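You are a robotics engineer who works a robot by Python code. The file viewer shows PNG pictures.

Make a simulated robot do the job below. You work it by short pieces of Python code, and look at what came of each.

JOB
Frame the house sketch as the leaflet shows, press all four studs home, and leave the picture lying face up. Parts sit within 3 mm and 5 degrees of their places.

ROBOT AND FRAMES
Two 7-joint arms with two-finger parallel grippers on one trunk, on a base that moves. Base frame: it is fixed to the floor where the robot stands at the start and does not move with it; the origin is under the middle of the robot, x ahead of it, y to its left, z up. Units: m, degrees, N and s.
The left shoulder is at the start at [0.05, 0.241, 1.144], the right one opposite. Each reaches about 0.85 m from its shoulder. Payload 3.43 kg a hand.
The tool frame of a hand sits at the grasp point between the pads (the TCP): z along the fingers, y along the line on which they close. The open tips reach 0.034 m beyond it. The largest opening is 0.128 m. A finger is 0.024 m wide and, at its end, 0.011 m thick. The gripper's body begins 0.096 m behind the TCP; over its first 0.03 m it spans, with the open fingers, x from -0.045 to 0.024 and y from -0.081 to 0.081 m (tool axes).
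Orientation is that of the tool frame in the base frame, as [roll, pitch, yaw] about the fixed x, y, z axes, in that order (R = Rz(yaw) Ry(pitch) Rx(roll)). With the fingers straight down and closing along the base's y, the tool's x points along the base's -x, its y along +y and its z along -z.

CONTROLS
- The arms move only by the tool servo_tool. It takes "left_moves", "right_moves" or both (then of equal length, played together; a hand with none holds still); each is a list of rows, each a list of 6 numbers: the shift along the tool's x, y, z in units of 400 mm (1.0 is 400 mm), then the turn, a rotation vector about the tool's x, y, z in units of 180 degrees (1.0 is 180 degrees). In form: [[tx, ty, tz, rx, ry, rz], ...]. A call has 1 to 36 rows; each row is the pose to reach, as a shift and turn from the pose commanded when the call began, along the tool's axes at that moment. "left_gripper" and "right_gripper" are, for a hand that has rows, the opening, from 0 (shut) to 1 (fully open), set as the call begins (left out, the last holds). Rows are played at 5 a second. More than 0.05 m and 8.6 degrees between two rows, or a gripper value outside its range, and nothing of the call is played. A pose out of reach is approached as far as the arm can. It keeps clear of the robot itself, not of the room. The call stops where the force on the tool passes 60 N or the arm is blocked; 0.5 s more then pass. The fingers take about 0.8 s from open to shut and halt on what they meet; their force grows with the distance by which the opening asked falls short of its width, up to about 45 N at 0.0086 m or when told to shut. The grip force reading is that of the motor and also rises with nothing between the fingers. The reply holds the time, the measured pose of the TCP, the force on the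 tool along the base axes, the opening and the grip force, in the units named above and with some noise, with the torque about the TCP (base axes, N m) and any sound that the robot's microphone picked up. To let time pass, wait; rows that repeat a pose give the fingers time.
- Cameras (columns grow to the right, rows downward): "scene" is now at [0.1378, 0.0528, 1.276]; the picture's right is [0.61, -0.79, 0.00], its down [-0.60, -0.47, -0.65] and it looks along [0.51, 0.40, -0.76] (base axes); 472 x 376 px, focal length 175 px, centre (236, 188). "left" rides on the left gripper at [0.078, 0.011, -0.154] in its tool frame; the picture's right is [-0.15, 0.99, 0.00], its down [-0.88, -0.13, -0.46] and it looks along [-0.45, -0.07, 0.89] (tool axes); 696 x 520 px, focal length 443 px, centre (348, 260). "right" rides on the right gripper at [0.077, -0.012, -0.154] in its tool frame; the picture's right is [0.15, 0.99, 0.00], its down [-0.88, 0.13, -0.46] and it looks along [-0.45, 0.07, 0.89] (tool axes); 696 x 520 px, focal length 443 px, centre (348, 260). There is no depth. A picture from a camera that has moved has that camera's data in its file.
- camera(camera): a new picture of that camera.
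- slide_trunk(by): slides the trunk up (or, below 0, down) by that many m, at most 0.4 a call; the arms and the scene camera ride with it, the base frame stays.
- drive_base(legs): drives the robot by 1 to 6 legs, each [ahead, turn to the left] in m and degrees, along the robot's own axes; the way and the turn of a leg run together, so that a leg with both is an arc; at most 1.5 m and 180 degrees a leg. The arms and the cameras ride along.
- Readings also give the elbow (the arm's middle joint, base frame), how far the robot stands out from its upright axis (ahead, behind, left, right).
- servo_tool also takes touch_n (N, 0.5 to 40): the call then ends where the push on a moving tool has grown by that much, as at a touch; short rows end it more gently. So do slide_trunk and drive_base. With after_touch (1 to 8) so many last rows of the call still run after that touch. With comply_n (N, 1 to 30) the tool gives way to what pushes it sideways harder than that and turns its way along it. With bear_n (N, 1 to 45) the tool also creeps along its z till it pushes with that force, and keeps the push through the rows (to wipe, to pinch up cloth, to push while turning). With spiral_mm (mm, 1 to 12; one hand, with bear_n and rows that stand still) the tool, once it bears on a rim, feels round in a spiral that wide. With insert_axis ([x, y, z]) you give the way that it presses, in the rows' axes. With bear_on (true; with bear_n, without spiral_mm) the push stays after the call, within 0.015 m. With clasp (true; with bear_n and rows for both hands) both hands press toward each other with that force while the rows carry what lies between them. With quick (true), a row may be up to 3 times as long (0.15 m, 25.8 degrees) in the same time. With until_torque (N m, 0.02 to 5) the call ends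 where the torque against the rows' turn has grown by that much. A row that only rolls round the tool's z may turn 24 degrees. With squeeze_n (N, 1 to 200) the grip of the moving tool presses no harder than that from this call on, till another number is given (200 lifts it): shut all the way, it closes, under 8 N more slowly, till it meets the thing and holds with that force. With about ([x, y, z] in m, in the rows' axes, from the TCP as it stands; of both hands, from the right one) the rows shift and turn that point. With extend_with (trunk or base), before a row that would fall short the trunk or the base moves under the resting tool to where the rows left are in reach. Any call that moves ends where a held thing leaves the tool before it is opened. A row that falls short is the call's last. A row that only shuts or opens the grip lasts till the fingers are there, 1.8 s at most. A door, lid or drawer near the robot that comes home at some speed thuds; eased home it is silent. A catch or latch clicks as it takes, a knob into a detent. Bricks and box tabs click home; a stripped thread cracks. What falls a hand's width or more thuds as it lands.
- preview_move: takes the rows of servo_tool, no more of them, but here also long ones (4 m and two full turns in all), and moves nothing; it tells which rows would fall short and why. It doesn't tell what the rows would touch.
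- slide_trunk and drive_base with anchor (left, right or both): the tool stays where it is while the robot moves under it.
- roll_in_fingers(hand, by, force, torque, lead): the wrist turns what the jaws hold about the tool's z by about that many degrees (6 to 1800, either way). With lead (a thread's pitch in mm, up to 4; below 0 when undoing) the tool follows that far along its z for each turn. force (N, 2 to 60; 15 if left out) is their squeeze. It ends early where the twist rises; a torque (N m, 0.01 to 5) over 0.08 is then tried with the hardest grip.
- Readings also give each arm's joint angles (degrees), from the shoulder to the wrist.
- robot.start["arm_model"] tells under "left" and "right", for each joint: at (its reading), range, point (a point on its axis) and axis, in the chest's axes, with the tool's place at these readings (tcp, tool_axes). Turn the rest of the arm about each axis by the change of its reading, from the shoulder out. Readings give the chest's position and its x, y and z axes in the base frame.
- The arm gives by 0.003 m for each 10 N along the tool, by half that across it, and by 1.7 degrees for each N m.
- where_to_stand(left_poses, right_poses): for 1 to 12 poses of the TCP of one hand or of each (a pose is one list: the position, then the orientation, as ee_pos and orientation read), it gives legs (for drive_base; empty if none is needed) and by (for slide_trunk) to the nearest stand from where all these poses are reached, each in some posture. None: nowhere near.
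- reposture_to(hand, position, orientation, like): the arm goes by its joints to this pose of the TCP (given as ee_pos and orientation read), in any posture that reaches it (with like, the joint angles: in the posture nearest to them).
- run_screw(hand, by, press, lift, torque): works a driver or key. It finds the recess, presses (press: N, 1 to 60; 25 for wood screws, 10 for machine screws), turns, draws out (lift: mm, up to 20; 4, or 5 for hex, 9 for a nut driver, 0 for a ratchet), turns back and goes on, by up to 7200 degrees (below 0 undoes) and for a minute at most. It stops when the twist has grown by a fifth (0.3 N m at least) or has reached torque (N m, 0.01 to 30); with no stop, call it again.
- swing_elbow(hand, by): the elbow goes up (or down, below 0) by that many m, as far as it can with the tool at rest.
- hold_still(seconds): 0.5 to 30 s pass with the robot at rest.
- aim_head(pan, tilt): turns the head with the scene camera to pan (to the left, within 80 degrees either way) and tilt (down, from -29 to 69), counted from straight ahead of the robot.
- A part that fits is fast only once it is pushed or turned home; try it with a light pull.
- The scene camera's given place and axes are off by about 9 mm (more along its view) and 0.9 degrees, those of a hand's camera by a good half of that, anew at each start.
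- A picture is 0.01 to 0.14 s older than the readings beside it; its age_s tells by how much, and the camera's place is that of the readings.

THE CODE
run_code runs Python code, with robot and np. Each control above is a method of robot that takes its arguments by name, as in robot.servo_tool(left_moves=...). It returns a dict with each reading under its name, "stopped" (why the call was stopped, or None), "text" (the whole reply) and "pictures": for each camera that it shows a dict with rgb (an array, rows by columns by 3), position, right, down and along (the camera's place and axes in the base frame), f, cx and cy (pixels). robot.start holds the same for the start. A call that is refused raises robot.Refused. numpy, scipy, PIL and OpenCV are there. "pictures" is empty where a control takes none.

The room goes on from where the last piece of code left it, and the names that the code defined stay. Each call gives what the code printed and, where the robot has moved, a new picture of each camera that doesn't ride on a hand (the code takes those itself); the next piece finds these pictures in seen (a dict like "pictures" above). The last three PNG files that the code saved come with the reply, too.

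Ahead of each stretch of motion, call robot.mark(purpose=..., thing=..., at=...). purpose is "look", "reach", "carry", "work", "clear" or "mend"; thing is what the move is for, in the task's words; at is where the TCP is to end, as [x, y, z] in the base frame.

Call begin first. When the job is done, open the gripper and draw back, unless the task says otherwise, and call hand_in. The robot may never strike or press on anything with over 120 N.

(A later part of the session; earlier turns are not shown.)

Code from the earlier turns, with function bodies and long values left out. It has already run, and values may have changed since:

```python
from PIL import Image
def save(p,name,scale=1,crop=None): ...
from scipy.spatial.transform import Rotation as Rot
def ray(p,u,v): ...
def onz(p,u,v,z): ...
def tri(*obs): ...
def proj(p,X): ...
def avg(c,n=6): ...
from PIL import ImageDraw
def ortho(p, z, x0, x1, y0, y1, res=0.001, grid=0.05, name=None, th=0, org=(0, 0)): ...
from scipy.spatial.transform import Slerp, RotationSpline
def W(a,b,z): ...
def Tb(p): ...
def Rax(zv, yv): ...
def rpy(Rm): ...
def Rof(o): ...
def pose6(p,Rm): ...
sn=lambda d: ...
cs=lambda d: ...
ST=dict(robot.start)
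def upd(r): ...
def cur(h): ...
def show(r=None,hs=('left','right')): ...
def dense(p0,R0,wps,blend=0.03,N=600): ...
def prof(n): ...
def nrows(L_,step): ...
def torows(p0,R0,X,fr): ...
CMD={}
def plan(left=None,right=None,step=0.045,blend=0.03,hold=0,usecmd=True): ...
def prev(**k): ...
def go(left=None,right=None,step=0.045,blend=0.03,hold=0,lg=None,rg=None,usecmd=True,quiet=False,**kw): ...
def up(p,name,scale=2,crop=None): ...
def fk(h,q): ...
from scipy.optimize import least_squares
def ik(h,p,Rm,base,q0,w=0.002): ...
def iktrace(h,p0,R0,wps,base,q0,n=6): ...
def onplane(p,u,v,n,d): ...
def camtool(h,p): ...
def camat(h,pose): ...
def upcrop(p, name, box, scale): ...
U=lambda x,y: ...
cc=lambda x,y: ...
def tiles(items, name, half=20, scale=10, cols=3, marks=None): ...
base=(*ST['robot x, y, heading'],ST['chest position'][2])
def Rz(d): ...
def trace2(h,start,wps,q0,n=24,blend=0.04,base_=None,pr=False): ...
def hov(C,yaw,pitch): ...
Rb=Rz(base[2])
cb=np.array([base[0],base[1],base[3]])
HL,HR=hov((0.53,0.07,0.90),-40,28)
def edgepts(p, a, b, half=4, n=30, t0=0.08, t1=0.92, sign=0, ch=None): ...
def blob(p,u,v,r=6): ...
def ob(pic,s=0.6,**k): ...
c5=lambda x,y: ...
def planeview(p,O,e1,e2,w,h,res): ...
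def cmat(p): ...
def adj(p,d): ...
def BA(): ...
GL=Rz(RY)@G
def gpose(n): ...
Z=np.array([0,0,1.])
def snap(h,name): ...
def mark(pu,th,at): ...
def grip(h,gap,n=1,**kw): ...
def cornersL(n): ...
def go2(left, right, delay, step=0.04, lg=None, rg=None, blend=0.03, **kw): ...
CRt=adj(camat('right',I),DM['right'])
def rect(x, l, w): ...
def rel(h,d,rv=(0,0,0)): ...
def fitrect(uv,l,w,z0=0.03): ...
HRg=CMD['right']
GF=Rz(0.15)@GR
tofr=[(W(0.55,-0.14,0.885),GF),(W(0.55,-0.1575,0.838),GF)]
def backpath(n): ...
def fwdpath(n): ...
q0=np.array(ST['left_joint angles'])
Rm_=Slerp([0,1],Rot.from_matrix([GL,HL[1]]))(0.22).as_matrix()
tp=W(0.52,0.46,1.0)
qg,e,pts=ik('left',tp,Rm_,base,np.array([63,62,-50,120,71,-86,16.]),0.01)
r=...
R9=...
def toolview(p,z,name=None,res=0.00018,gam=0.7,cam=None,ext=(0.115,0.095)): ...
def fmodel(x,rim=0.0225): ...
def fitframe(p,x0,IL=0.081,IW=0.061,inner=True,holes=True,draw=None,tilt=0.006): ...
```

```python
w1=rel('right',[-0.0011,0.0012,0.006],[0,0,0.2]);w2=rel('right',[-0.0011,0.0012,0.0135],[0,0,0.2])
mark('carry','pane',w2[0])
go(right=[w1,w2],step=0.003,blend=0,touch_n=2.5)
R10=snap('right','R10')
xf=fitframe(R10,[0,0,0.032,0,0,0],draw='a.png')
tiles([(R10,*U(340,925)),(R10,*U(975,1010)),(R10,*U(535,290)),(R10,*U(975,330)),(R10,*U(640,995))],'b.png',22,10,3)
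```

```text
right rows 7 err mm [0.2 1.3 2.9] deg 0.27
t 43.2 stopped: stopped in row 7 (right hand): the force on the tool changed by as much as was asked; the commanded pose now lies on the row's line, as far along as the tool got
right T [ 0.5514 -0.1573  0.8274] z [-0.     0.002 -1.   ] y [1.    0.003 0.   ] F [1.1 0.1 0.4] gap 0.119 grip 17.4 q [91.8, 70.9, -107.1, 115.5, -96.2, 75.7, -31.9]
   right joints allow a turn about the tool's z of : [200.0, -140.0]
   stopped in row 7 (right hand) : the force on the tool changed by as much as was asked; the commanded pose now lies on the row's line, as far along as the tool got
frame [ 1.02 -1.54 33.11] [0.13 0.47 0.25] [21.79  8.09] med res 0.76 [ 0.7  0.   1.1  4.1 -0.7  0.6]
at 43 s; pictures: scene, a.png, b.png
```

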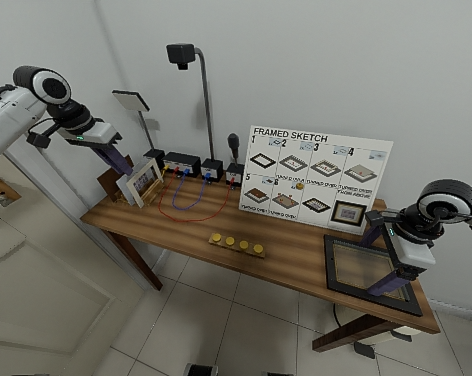

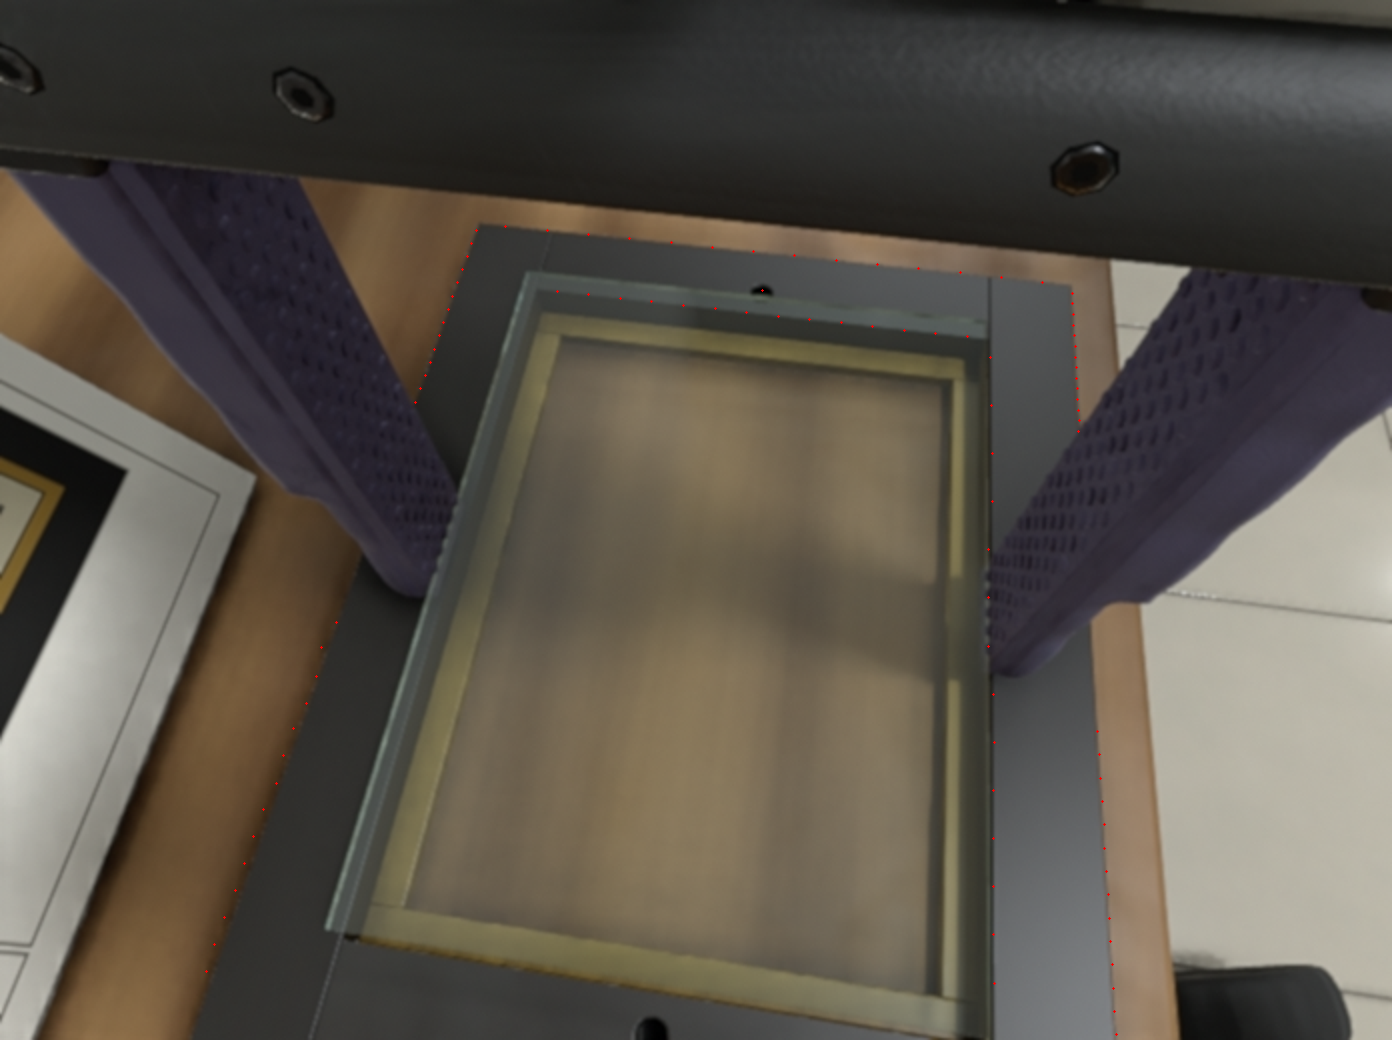

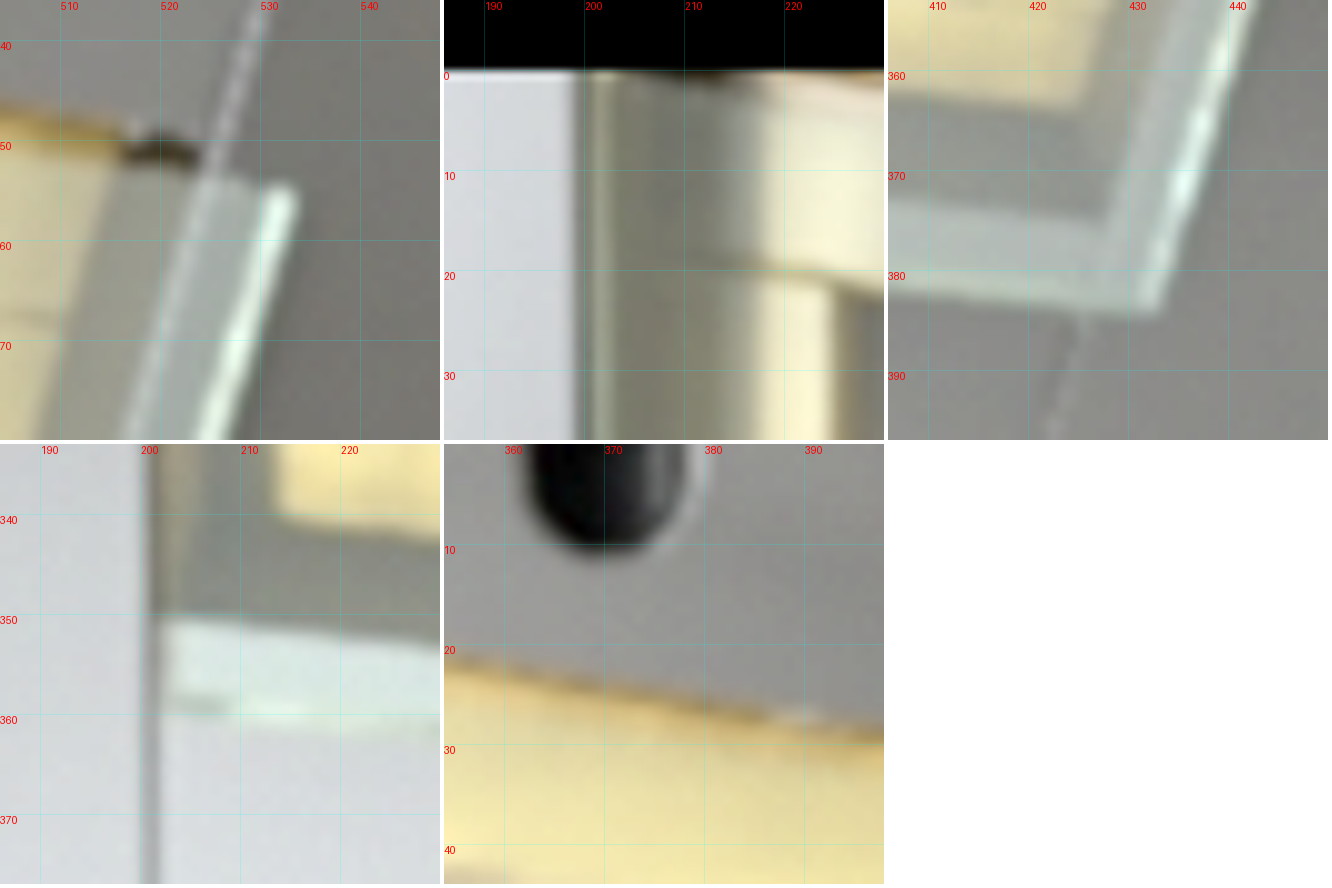

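```python
go(right=[rel('right',[0.0004,-0.0012,-0.0006],[0,0,0.15])],step=0.003)
R11=snap('right','R11')
xf=fitframe(R11,[0,0,0.033,0,0,0],draw='a.png',holes=False)
tiles([(R11,*U(340,925)),(R11,*U(975,1010)),(R11,*U(535,290)),(R11,*U(975,330)),(R11,*U(640,995))],'b.png',22,10,3)
```

```text
right rows 1 err mm [1.6 0.  0.2] deg 0.15
t 43.7 stopped: None
right T [ 0.5518 -0.1569  0.8282] z [-0.     0.002 -1.   ] y [1.    0.003 0.   ] F [ 1.3 -0.   0.6] gap 0.119 grip 17.3 q [91.8, 71.1, -107.1, 115.7, -96.2, 75.7, -31.8]
   right joints allow a turn about the tool's z of : [200.0, -140.0]
frame [ 0.82 -0.98 34.37] [ 0.01 -0.01  0.08] [22.   7.5] med res 0.35 [ 0.1 -0.1 -0.5  0. ]
at 44 s; pictures: scene, a.png, b.png
```

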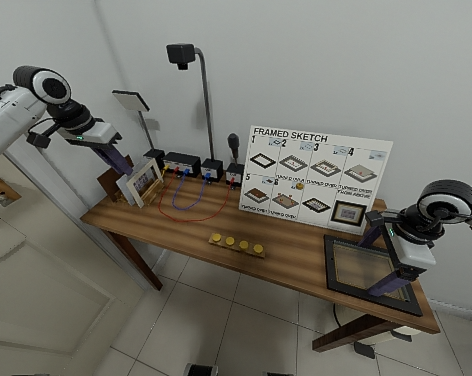

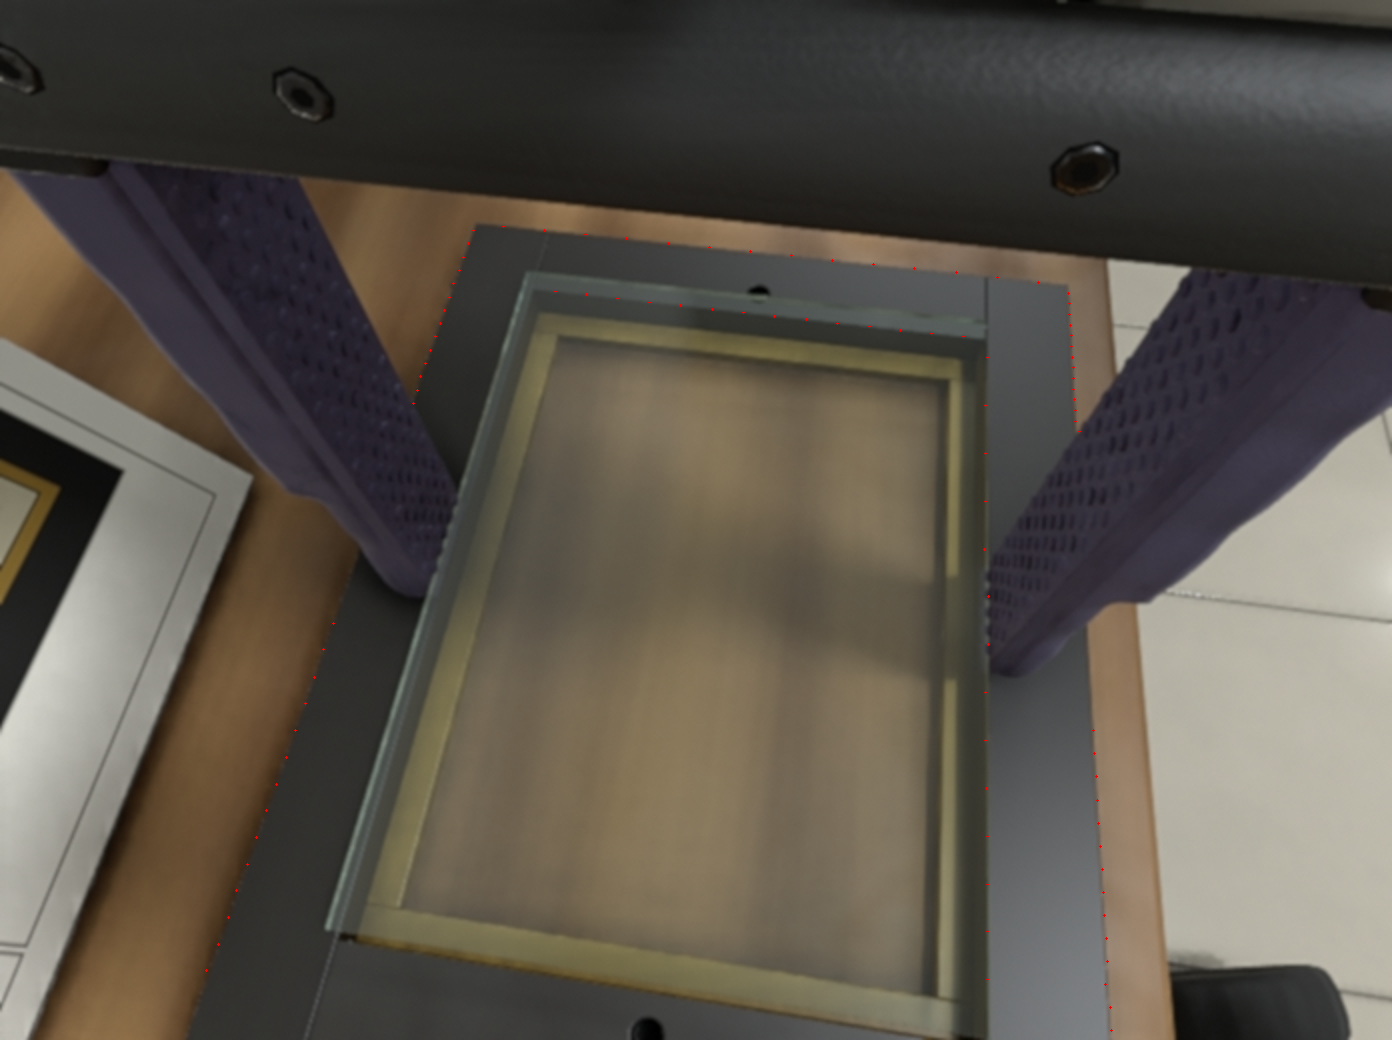

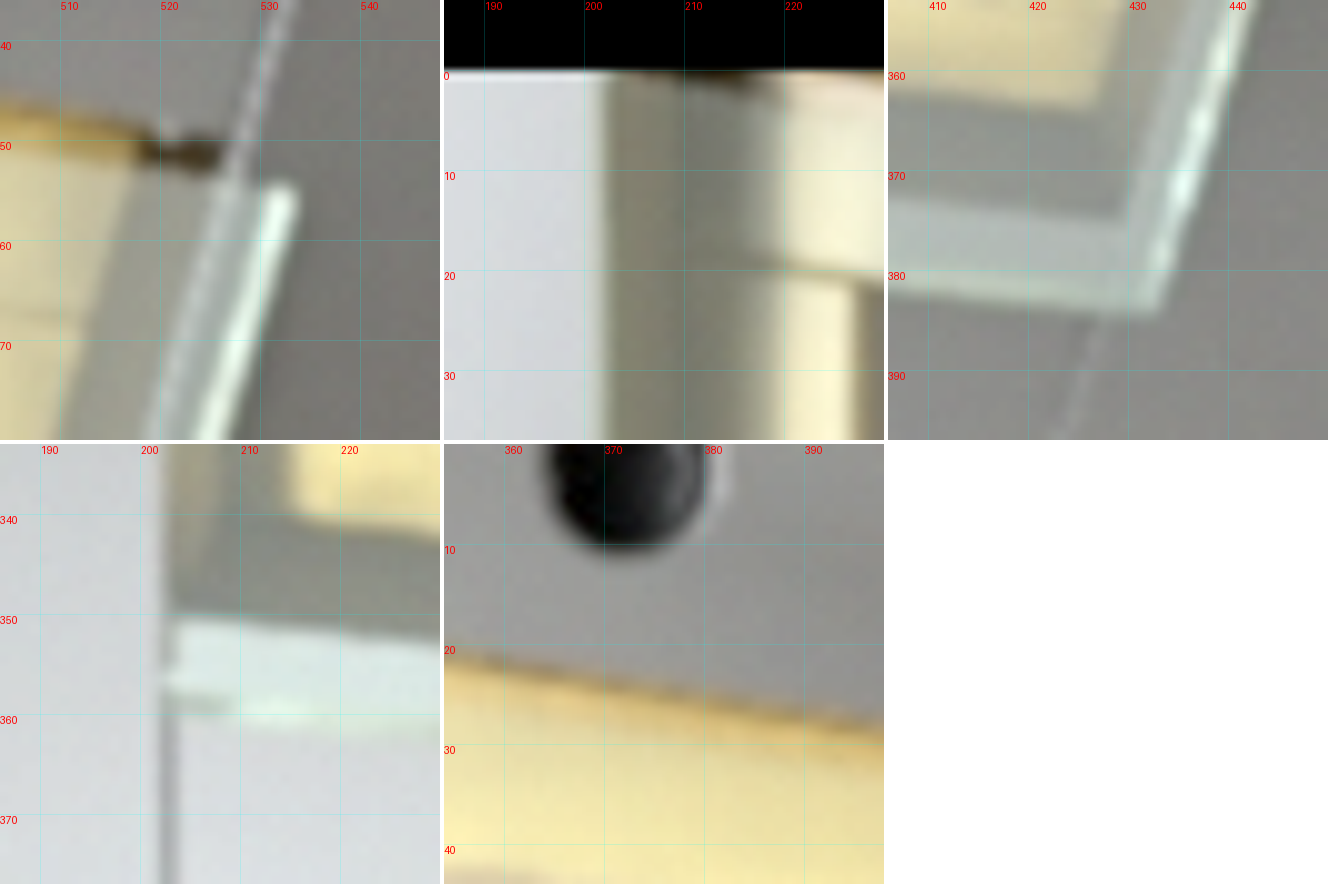

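```python
pc=[(432.8,384.5),(201.3,359.5),(200.7,0.3),(533.7,54.3)]
xp=fitrect(pc,0.16,0.12)
def tz(uv,z): return onz(CRt,*uv,z)*1000
R11=snap('right','R11')
xf=fitframe(R11,[0,0,0.033,0,0,0],holes=False)
for z in(0.032,0.033,0.034):
    print(z,[tz(uv,z).round(1)[:2] for uv in[(429.7,375.2),(202.2,350),(201.8,10),(528,50)]])
print([ (c*1000).round(1) for c in rect(xp,0.16,0.12)])
```

```text
0.16 0.12 [ 0.7 -0.2 26.4] [-0.21 -0.21 -0.08] [-0.4  0.3  1.   0.2 -0.2 -0.7 -0.3  0.4]
frame [ 0.79 -0.98 34.41] [0.02 0.   0.07] [22.02  7.5 ] med res 0.39 [ 0.1  0.  -0.5  0. ]
0.032 [array([-78.2,  59.3]), array([-77.9, -61.7]), array([ 77.5, -61.3]), array([82.1, 59.3])]
0.033 [array([-79.1,  59.7]), array([-78.8, -62. ]), array([ 77.5, -61.6]), array([82.1, 59.7])]
0.034 [array([-79.9,  60. ]), array([-79.6, -62.3]), array([ 77.5, -61.9]), array([82.2, 60.1])]
[array([-79.2,  59.9,  25.8]), array([-79.3, -60.1,  26.3]), array([ 80.7, -60.3,  26.9]), array([80.8, 59.7, 26.4])]
at 44 s; pictures: none, as the robot has not moved
```

```python
go(right=[rel('right',[0.0005,-0.0009,0.0002],[0,0,0.1])],step=0.003)
R12=snap('right','R12')
xf=fitframe(R12,[0,0,0.033,0,0,0],holes=False)
if abs(xf[1]+0.0002)<0.0004 and abs(xf[0]-0.0004)<0.0006:
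    FRP=CMD['right']
    mark('clear','pane',FRP[0])
    grip('right',0.128)
    R13=snap('right','R13');up(R13,'a.png',2)
```

```text
right rows 1 err mm [ 0.7 -1.6  0.1] deg 0.18
t 44.6 stopped: None
right T [ 0.55   -0.158   0.8279] z [-0.002  0.002 -1.   ] y [ 1.    -0.003 -0.002] F [-0.4  0.   0.3] gap 0.119 grip 16.6 q [91.7, 71.0, -107.1, 115.9, -96.2, 75.9, -31.1]
   right joints allow a turn about the tool's z of : [200.0, -140.0]
frame [ 0.74  0.51 33.75] [-0.1   0.   -0.24] [21.68  7.5 ] med res 0.35 [-0.9  0.  -0.8  0. ]
at 45 s; pictures: scene
```

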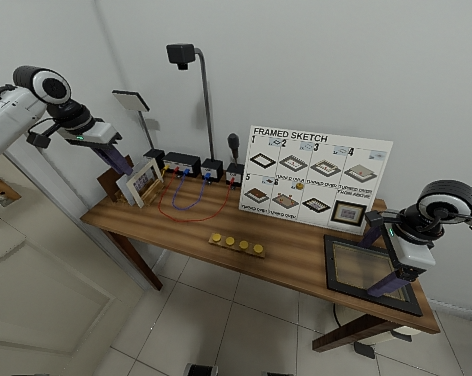

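```python
R12=snap('right','R12')
xf=fitframe(R12,[0,0,0.033,0,0,0],holes=False)
tiles([(R12,*U(340,925)),(R12,*U(975,1010)),(R12,*U(535,290)),(R12,*U(975,330)),(R12,*U(640,995))],'b.png',22,10,3)
```

```text
frame [ 0.72  0.5  33.78] [-0.11 -0.   -0.24] [21.69  7.5 ] med res 0.35 [-0.9 -0.  -0.8  0. ]
at 45 s; pictures: b.png
```

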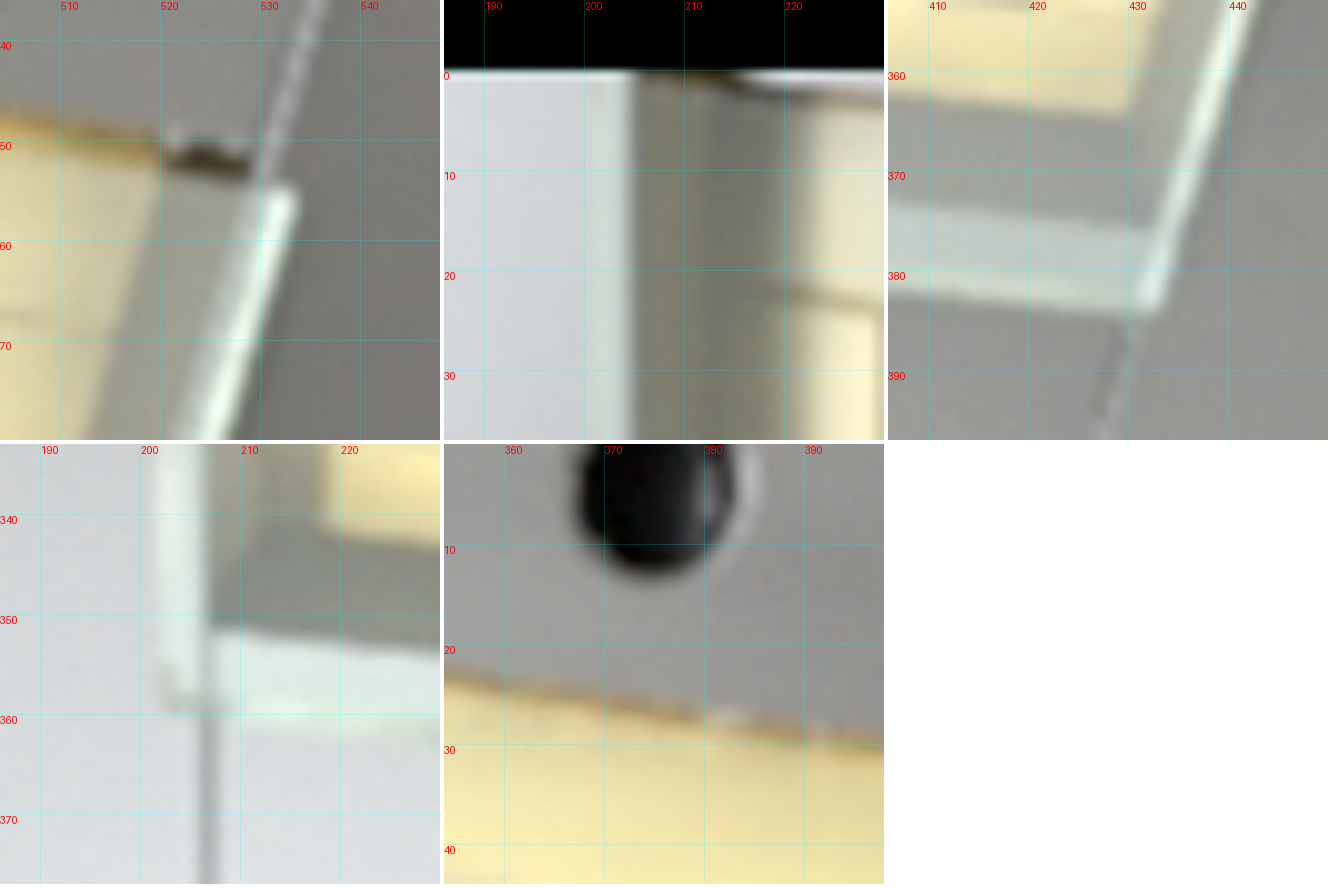

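```python
go(right=[rel('right',[0.0,0.0007,0.0],[0,0,-0.15])],step=0.003)
R12=snap('right','R12')
xf=fitframe(R12,[0,0,0.033,0,0,0],holes=False)
if abs(xf[1]+0.0002)<0.00045 and abs(xf[0]-0.0004)<0.0006:
    FRP=CMD['right']
    mark('clear','pane',FRP[0])
    grip('right',0.128)
    R13=snap('right','R13');up(R13,'a.png',2)
```

```text
right rows 1 err mm [ 0.4 -1.4 -0.1] deg 0.3
t 44.8 stopped: None
right T [ 0.5504 -0.1578  0.8277] z [ 0.     0.002 -1.   ] y [ 1.    -0.003 -0.   ] F [ 0.3 -0.1  0.4] gap 0.119 grip 17.0 q [91.7, 71.0, -107.1, 115.9, -96.3, 75.8, -31.1]
   right joints allow a turn about the tool's z of : [200.0, -140.0]
frame [ 0.46  0.03 33.7 ] [-0.06 -0.03 -0.37] [21.72  7.5 ] med res 0.35 [-0.6 -0.2 -0.8  0. ]
t 45.6 stopped: None
right T [ 0.5499 -0.1564  0.8273] z [ 0.002  0.002 -1.   ] y [1.    0.005 0.002] F [-0.4 -0.1 -0.7] gap 0.1281 grip 0.0 q [91.7, 71.0, -107.0, 115.8, -96.3, 75.8, -31.6]
   left_mean force : [-0.14, -0.1, -0.13]
   right_mean force : [-0.01, -0.11, 0.03]
   right joints allow a turn about the tool's z of : [200.0, -140.0]
at 46 s; pictures: scene, a.png
```

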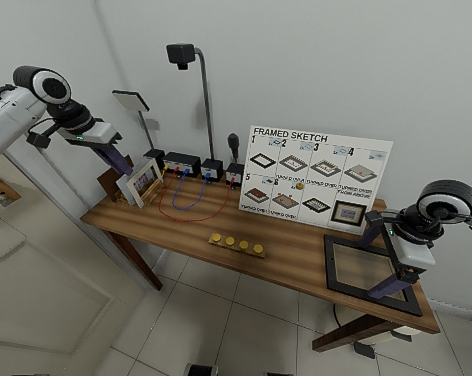

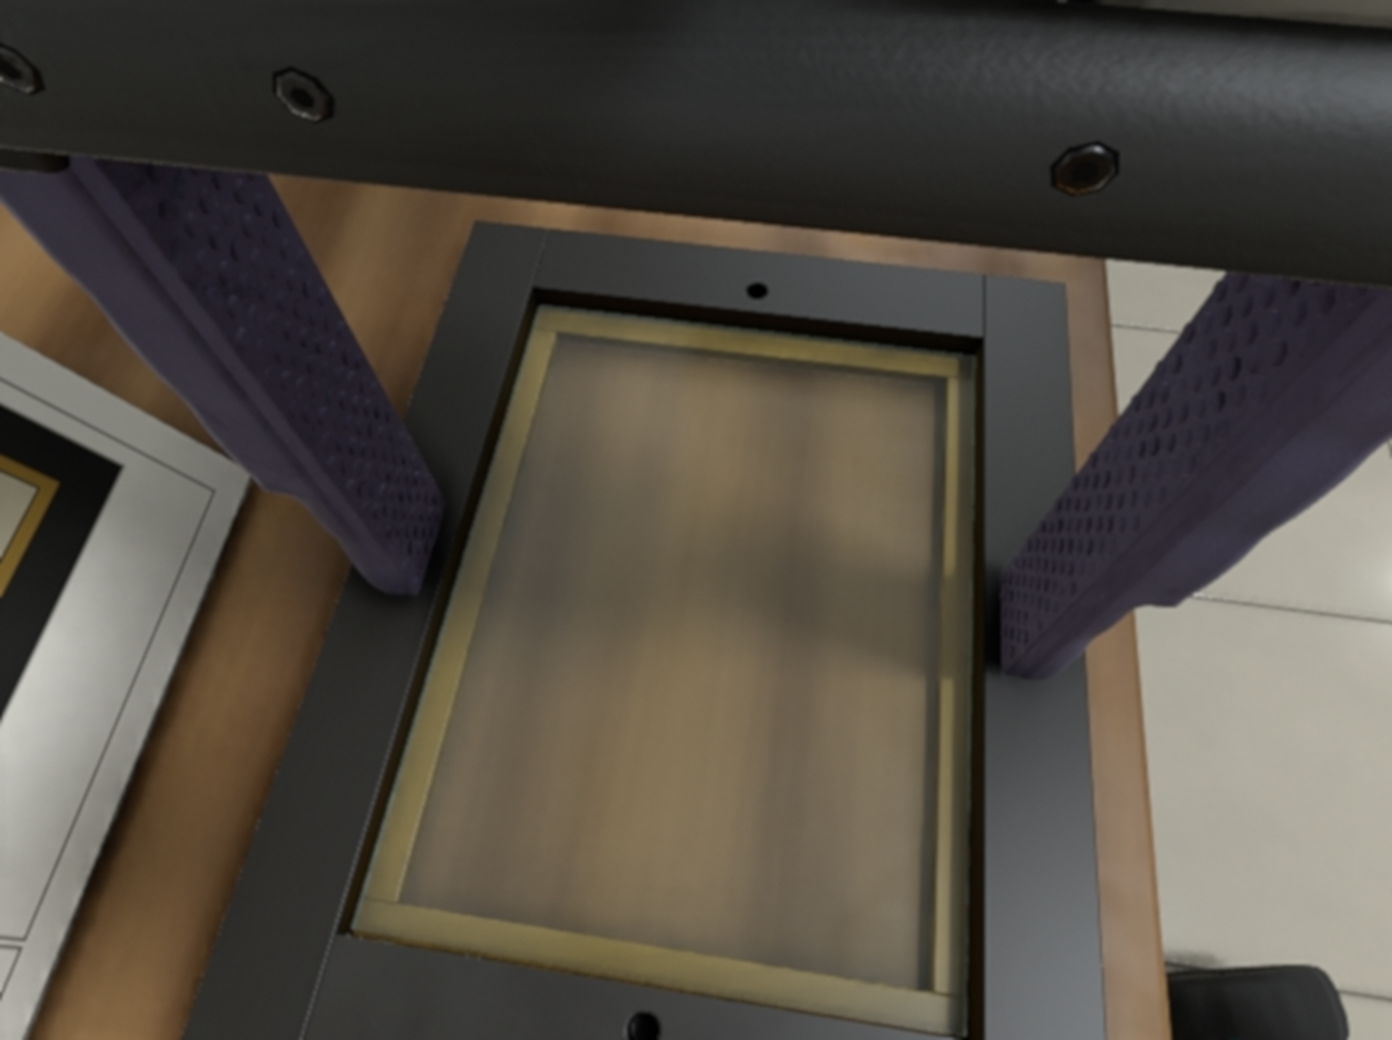

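```python
xf=fitframe(R13,[0,0,0.033,0,0,0],holes=False);print(Tb(FRP[0]))
L9=snap('left','L9b')
print('mat NT/NB',Tb(onz(L9,*U(726,786),0.9105)),Tb(onz(L9,*U(737,922),0.7905)))
g=gpose('mat');mark('reach','mat',g)
go(left=[(g,GL)],step=0.018)
La=snap('left','La');up(La,'a.png',2)
```

```text
frame [ 0.23 -0.38 34.24] [-0.04 -0.03  0.13] [21.97  7.5 ] med res 0.37 [-0.4 -0.2 -0.5  0. ]
[ 0.55   -0.1564  0.8278]
mat NT/NB [0.5395 0.5973 0.9105] [0.5482 0.5925 0.7905]
left rows 5 err mm [-0.  -0.8  2.1] deg 0.42
t 46.9 stopped: None
left T [0.559  0.599  0.9209] z [ 0.264  0.013 -0.965] y [-0.068  0.998 -0.005] F [-0.1  0.3 -0.4] gap 0.0195 grip 0.0 q [64.3, 55.3, -49.7, 82.1, 70.2, -90.9, 9.6]
   left joints allow a turn about the tool's z of : [180.0, -180.0]
at 47 s; pictures: scene, a.png
```

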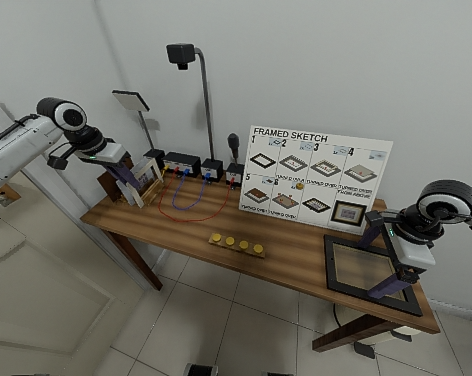

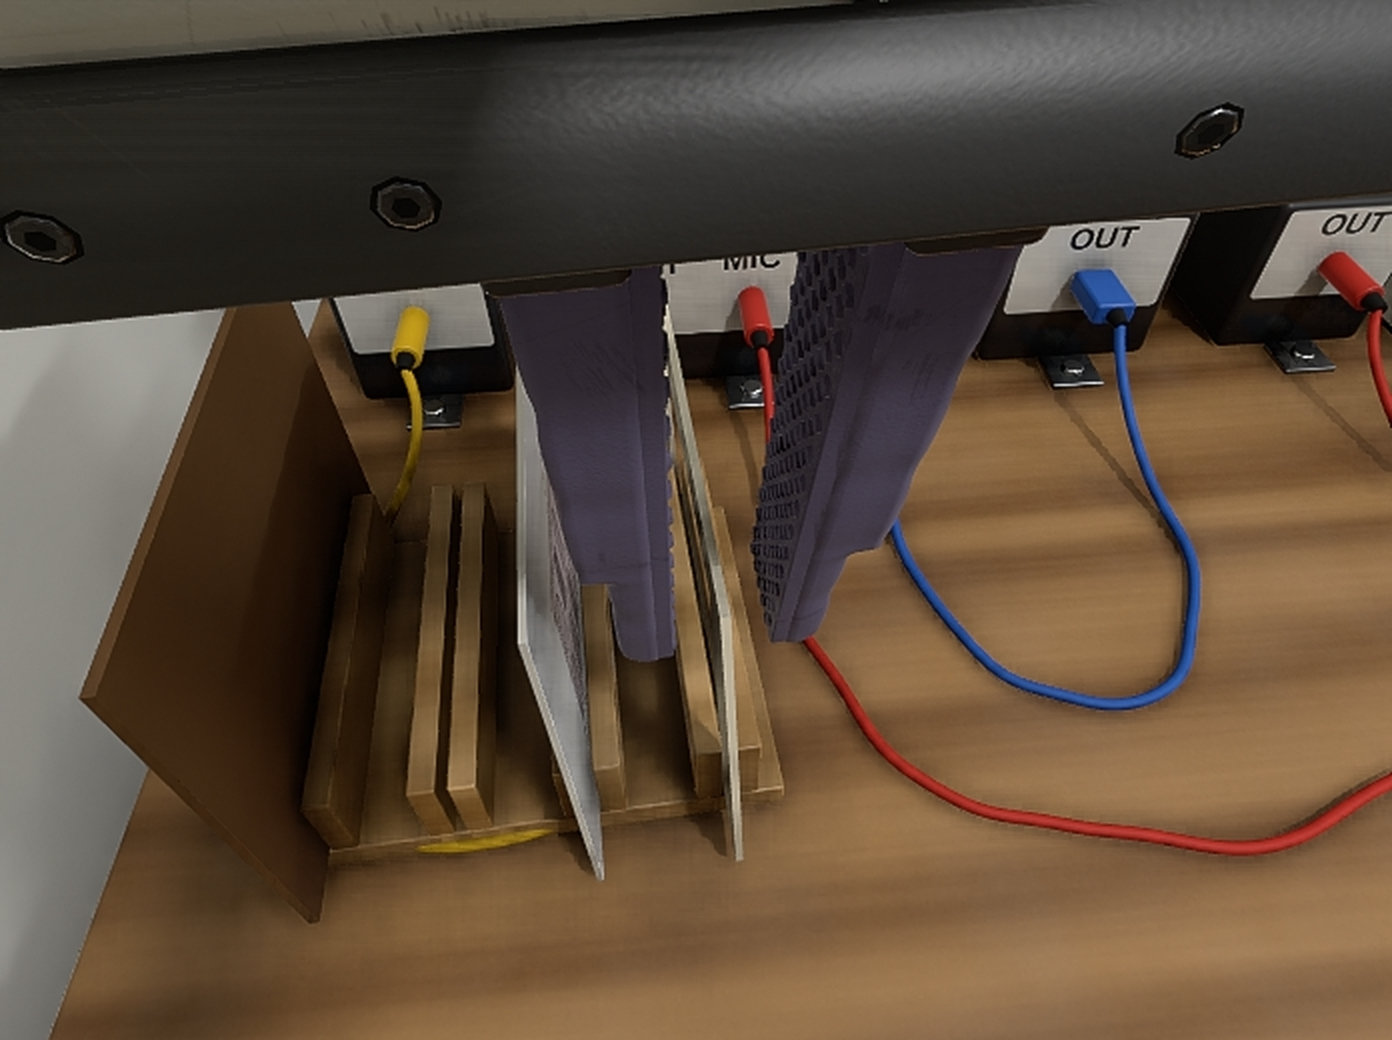

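```python
preR2=(HRg[0]-0.06*HRg[1][:,2],HRg[1])
def fetch(n):
    r=prev(left=fwdpath(n),step=0.04)
    if 'every row' not in r['text']: return False
    mark('reach',n,gpose(n));grip('left',0)
    if not 0.0003<ST['left_finger_gap']<0.004: return False
    mark('carry',n,HL[0])
    go2(fwdpath(n),[(W(0.55,-0.145,0.89),GF),preR2],True)
    return True
fetch('mat')
Lb=snap('left','Lb');Rb_=snap('right','Rb');up(Lb,'a.png',2);up(Rb_,'b.png',2)
```

```text
{'left_moves': 27}
every row is in reach
t 49.2 stopped: None
left T [0.5592 0.5984 0.9208] z [ 0.26   0.014 -0.965] y [-0.067  0.998 -0.003] F [ 0.8 -0.7  0.4] gap 0.0011 grip 27.0 q [64.3, 55.2, -49.6, 82.0, 70.3, -90.9, 9.5]
   left_mean force : [0.4, -0.7, 0.0]
   right_mean force : [-0.17, -0.04, 0.24]
   left joints allow a turn about the tool's z of : [180.0, -180.0]
left 27 err [-2.1 -0.7  1.8] 0.54
right 27 err [ 0.2  0.5 -0.9] 0.33
t 55.1 stopped: None
left T [0.521  0.1579 0.9425] z [ 0.51  -0.726 -0.462] y [ 0.262 -0.38   0.887] F [-0.5  0.4  0.1] gap 0.0011 grip 27.2 q [53.5, 45.2, -67.5, 123.8, 61.4, -37.2, -84.7]
right T [0.5492 0.0348 0.9766] z [-0.26   0.389 -0.884] y [ 0.709 -0.544 -0.448] F [ 0.6 -0.1 -0.7] gap 0.1281 grip 0.1 q [99.1, 50.4, -94.0, 100.5, -59.2, 78.5, 10.6]
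   left joints allow a turn about the tool's z of : [240.0, -290.0]
   right joints allow a turn about the tool's z of : [180.0, -190.0]
at 55 s; pictures: scene, a.png, b.png
```

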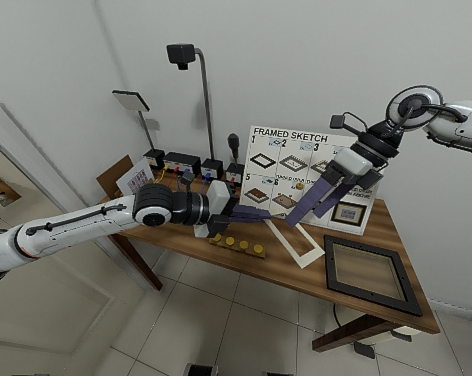

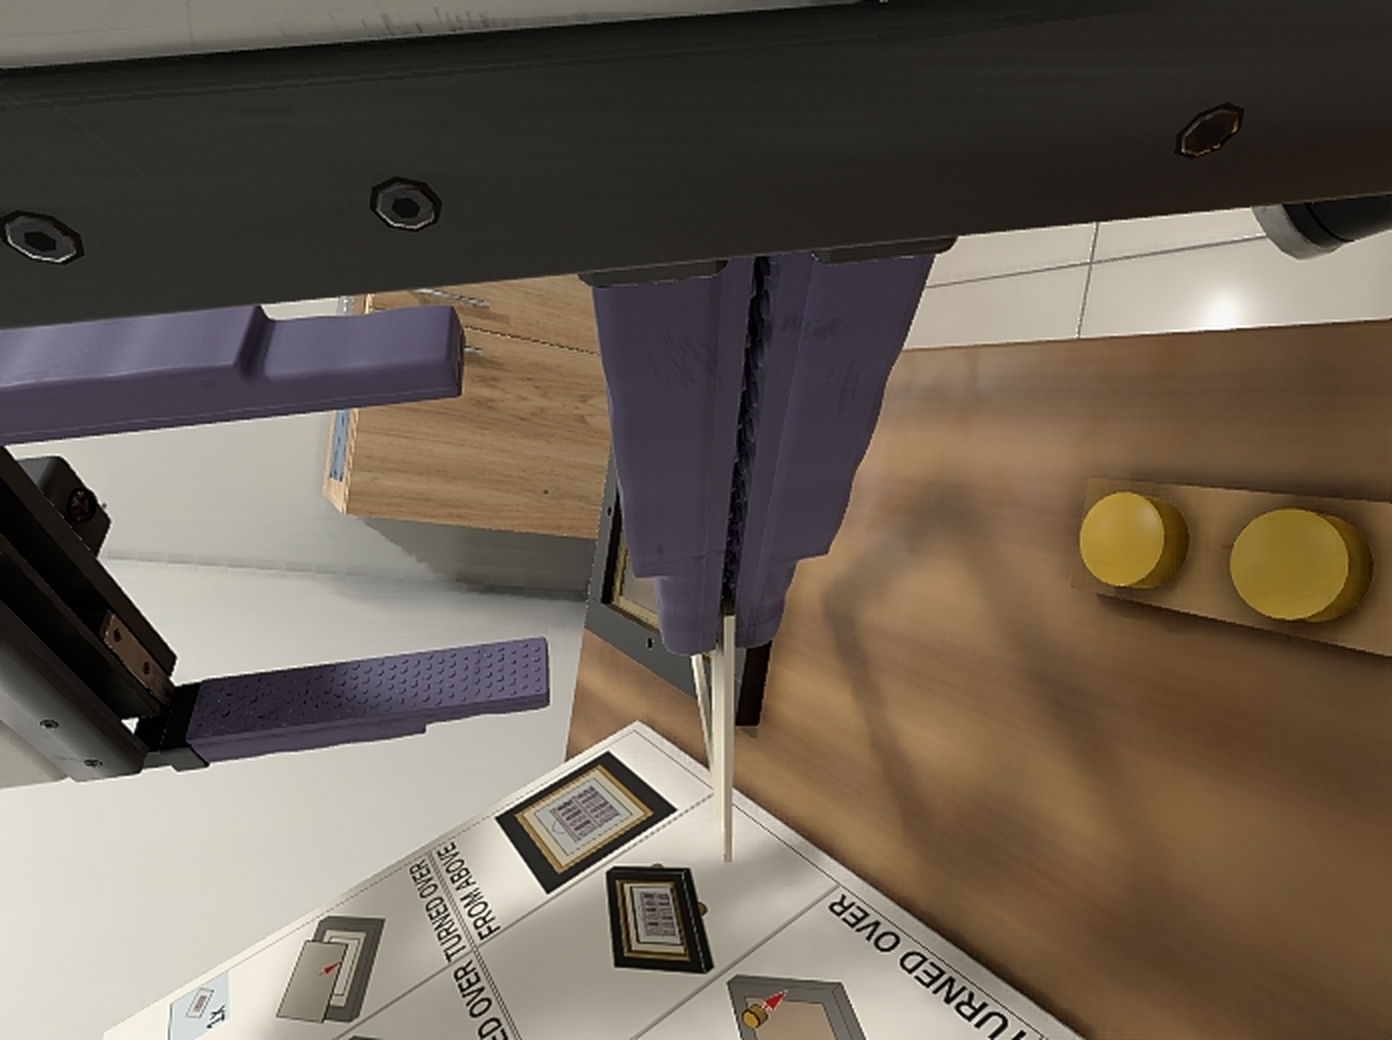

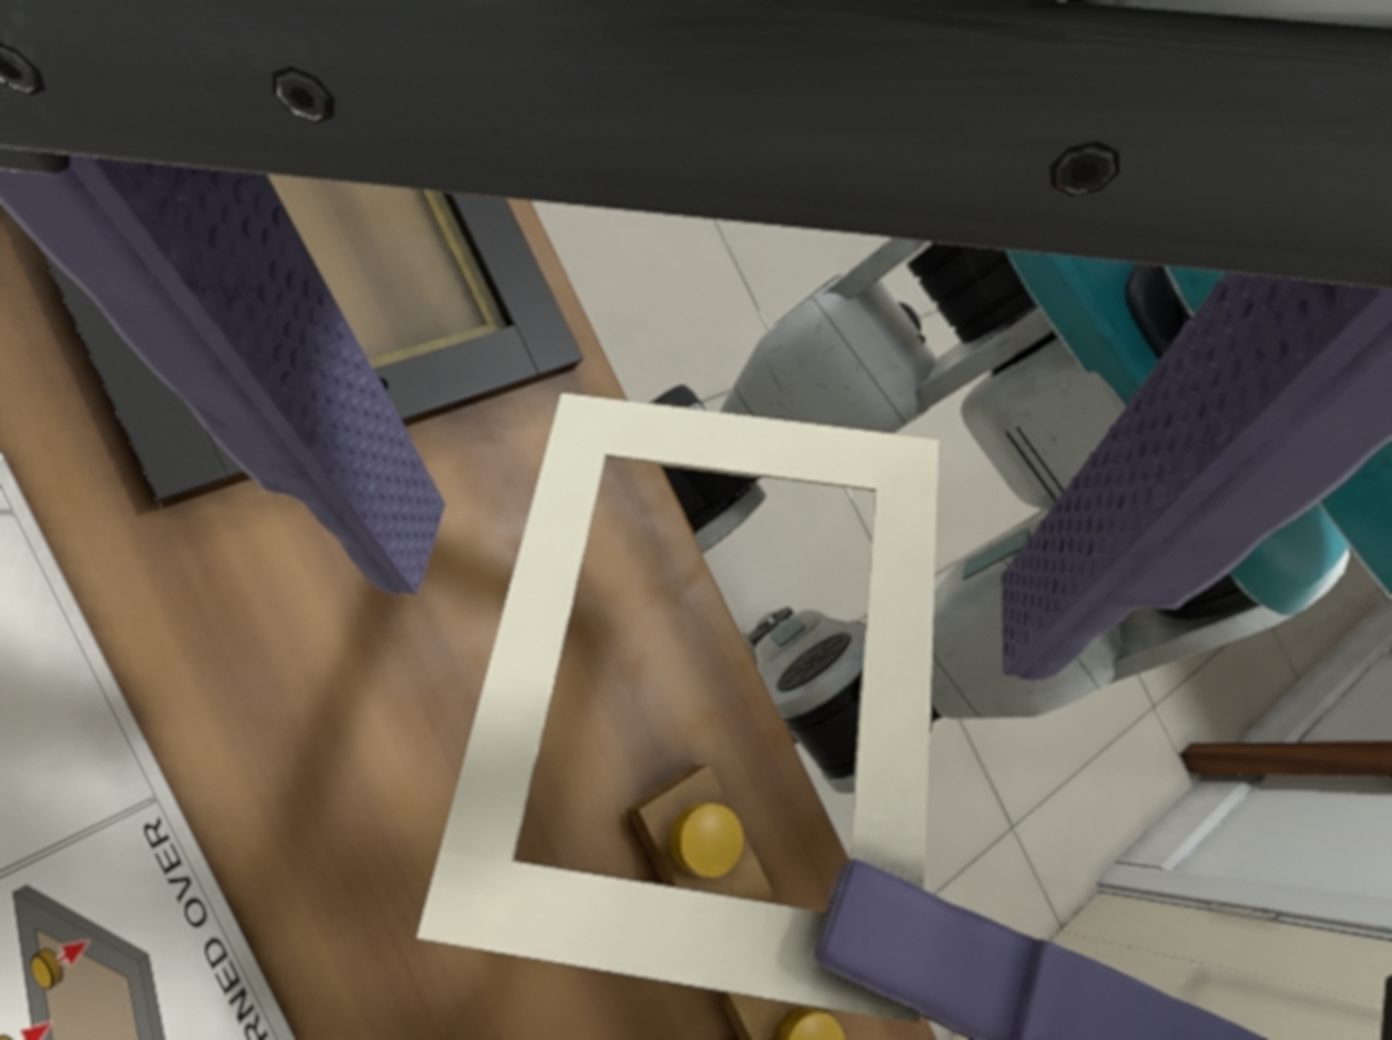

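```python
def fitplate(p,x0,held=False,draw=None,halfs=(8,3,2),HLh=0.08,HWh=0.06):
    x=np.array(x0,float)
    for half in halfs:
        m=fmodel(x);E=[]
        segs=[(0,-1,(-0.055,0.055)),(0,1,(-0.025,0.055)),(1,1,(-0.075,-0.025)),(1,1,(0.02,0.075)),(1,-1,(-0.075,-0.025)),(1,-1,(0.02,0.05))]
        for ax,sg,(t0,t1) in segs:
            d=sg*(HLh,HWh)[ax];a,b=[proj(CRt,m(d,t) if ax==0 else m(t,d)) for t in(t0,t1)]
            for e in edgepts(p,a,b,half,14,0,1): E.append((ax,sg,e[0],e[1]))
        def f(x):
            Rm=Rot.from_rotvec(x[3:6]).as_matrix();r=[]
            for ax,sg,u,v in E:
                o,d=ray(CRt,u,v);o=Rm.T@(o-x[:3]);d=Rm.T@d;X=o-d*o[2]/d[2];r.append((X[ax]*sg-(HLh,HWh)[ax])/0.0002)
            return np.array(r+[x[3]/0.01,x[4]/0.01])
        s=least_squares(f,x,loss='soft_l1',x_scale=0.001);x=s.x
    print('plate',(x[:3]*1000).round(2),np.degrees(x[3:6]).round(2),'med res',np.median(np.abs(s.fun)).round(2))
    if draw:
        im=Image.fromarray(p['rgb']).resize((1392,1040),Image.BICUBIC);d=ImageDraw.Draw(im)
        for e in E: d.ellipse([e[2]*2-1,e[3]*2-1,e[2]*2+1,e[3]*2+1],fill='red')
        im.rotate(180).save(draw)
    return x,np.median(np.abs(s.fun))
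x0=fitrect([U(561,393),U(938,439),U(919,1020),U(417,937)],0.16,0.12,0.09)
xp,e=fitplate(Rb_,x0)
def approach(n,xp):
    Rm=Rot.from_rotvec(xp[3:6]).as_matrix()
    tg=rel('right',xp[:3]-Rm@[0,0,0.0275],np.degrees(xp[3:6]))
    mark('reach',n,tg[0]);go(right=[tg],step=0.02)
if e<0.8 and np.abs(xp[3:]).max()<0.03:
    approach('mat',xp)
    Rc=snap('right','Rc');Lc=snap('left','Lc');xp,e=fitplate(Rc,[0,0,0.0275,0,0,0],draw='a.png');tiles([(Lc,*U(695,650))],'b.png',35,9,2)
```

```text
0.16 0.12 [-0.4 -0.4 83.5] [-0.33 -0.45  0.11] [ 0.1  0.1  0.4  0.1 -0.1 -0.4 -0.2  0.3]
plate [ 0.18 -0.59 82.93] [-0.24 -0.55  0.24] med res 0.26
right rows 4 err mm [0.6 0.6 2.3] deg 0.3
t 56.2 stopped: None
right T [0.5346 0.0571 0.9313] z [-0.267  0.375 -0.888] y [ 0.707 -0.55  -0.445] F [ 0.   0.4 -0.2] gap 0.1281 grip 0.1 q [94.3, 47.7, -96.2, 102.9, -63.8, 72.2, 13.2]
   right joints allow a turn about the tool's z of : [180.0, -190.0]
plate [ 0.85 -0.24 27.6 ] [-0.15  0.15 -0.08] med res 0.23
at 56 s; pictures: scene, a.png, b.png
```

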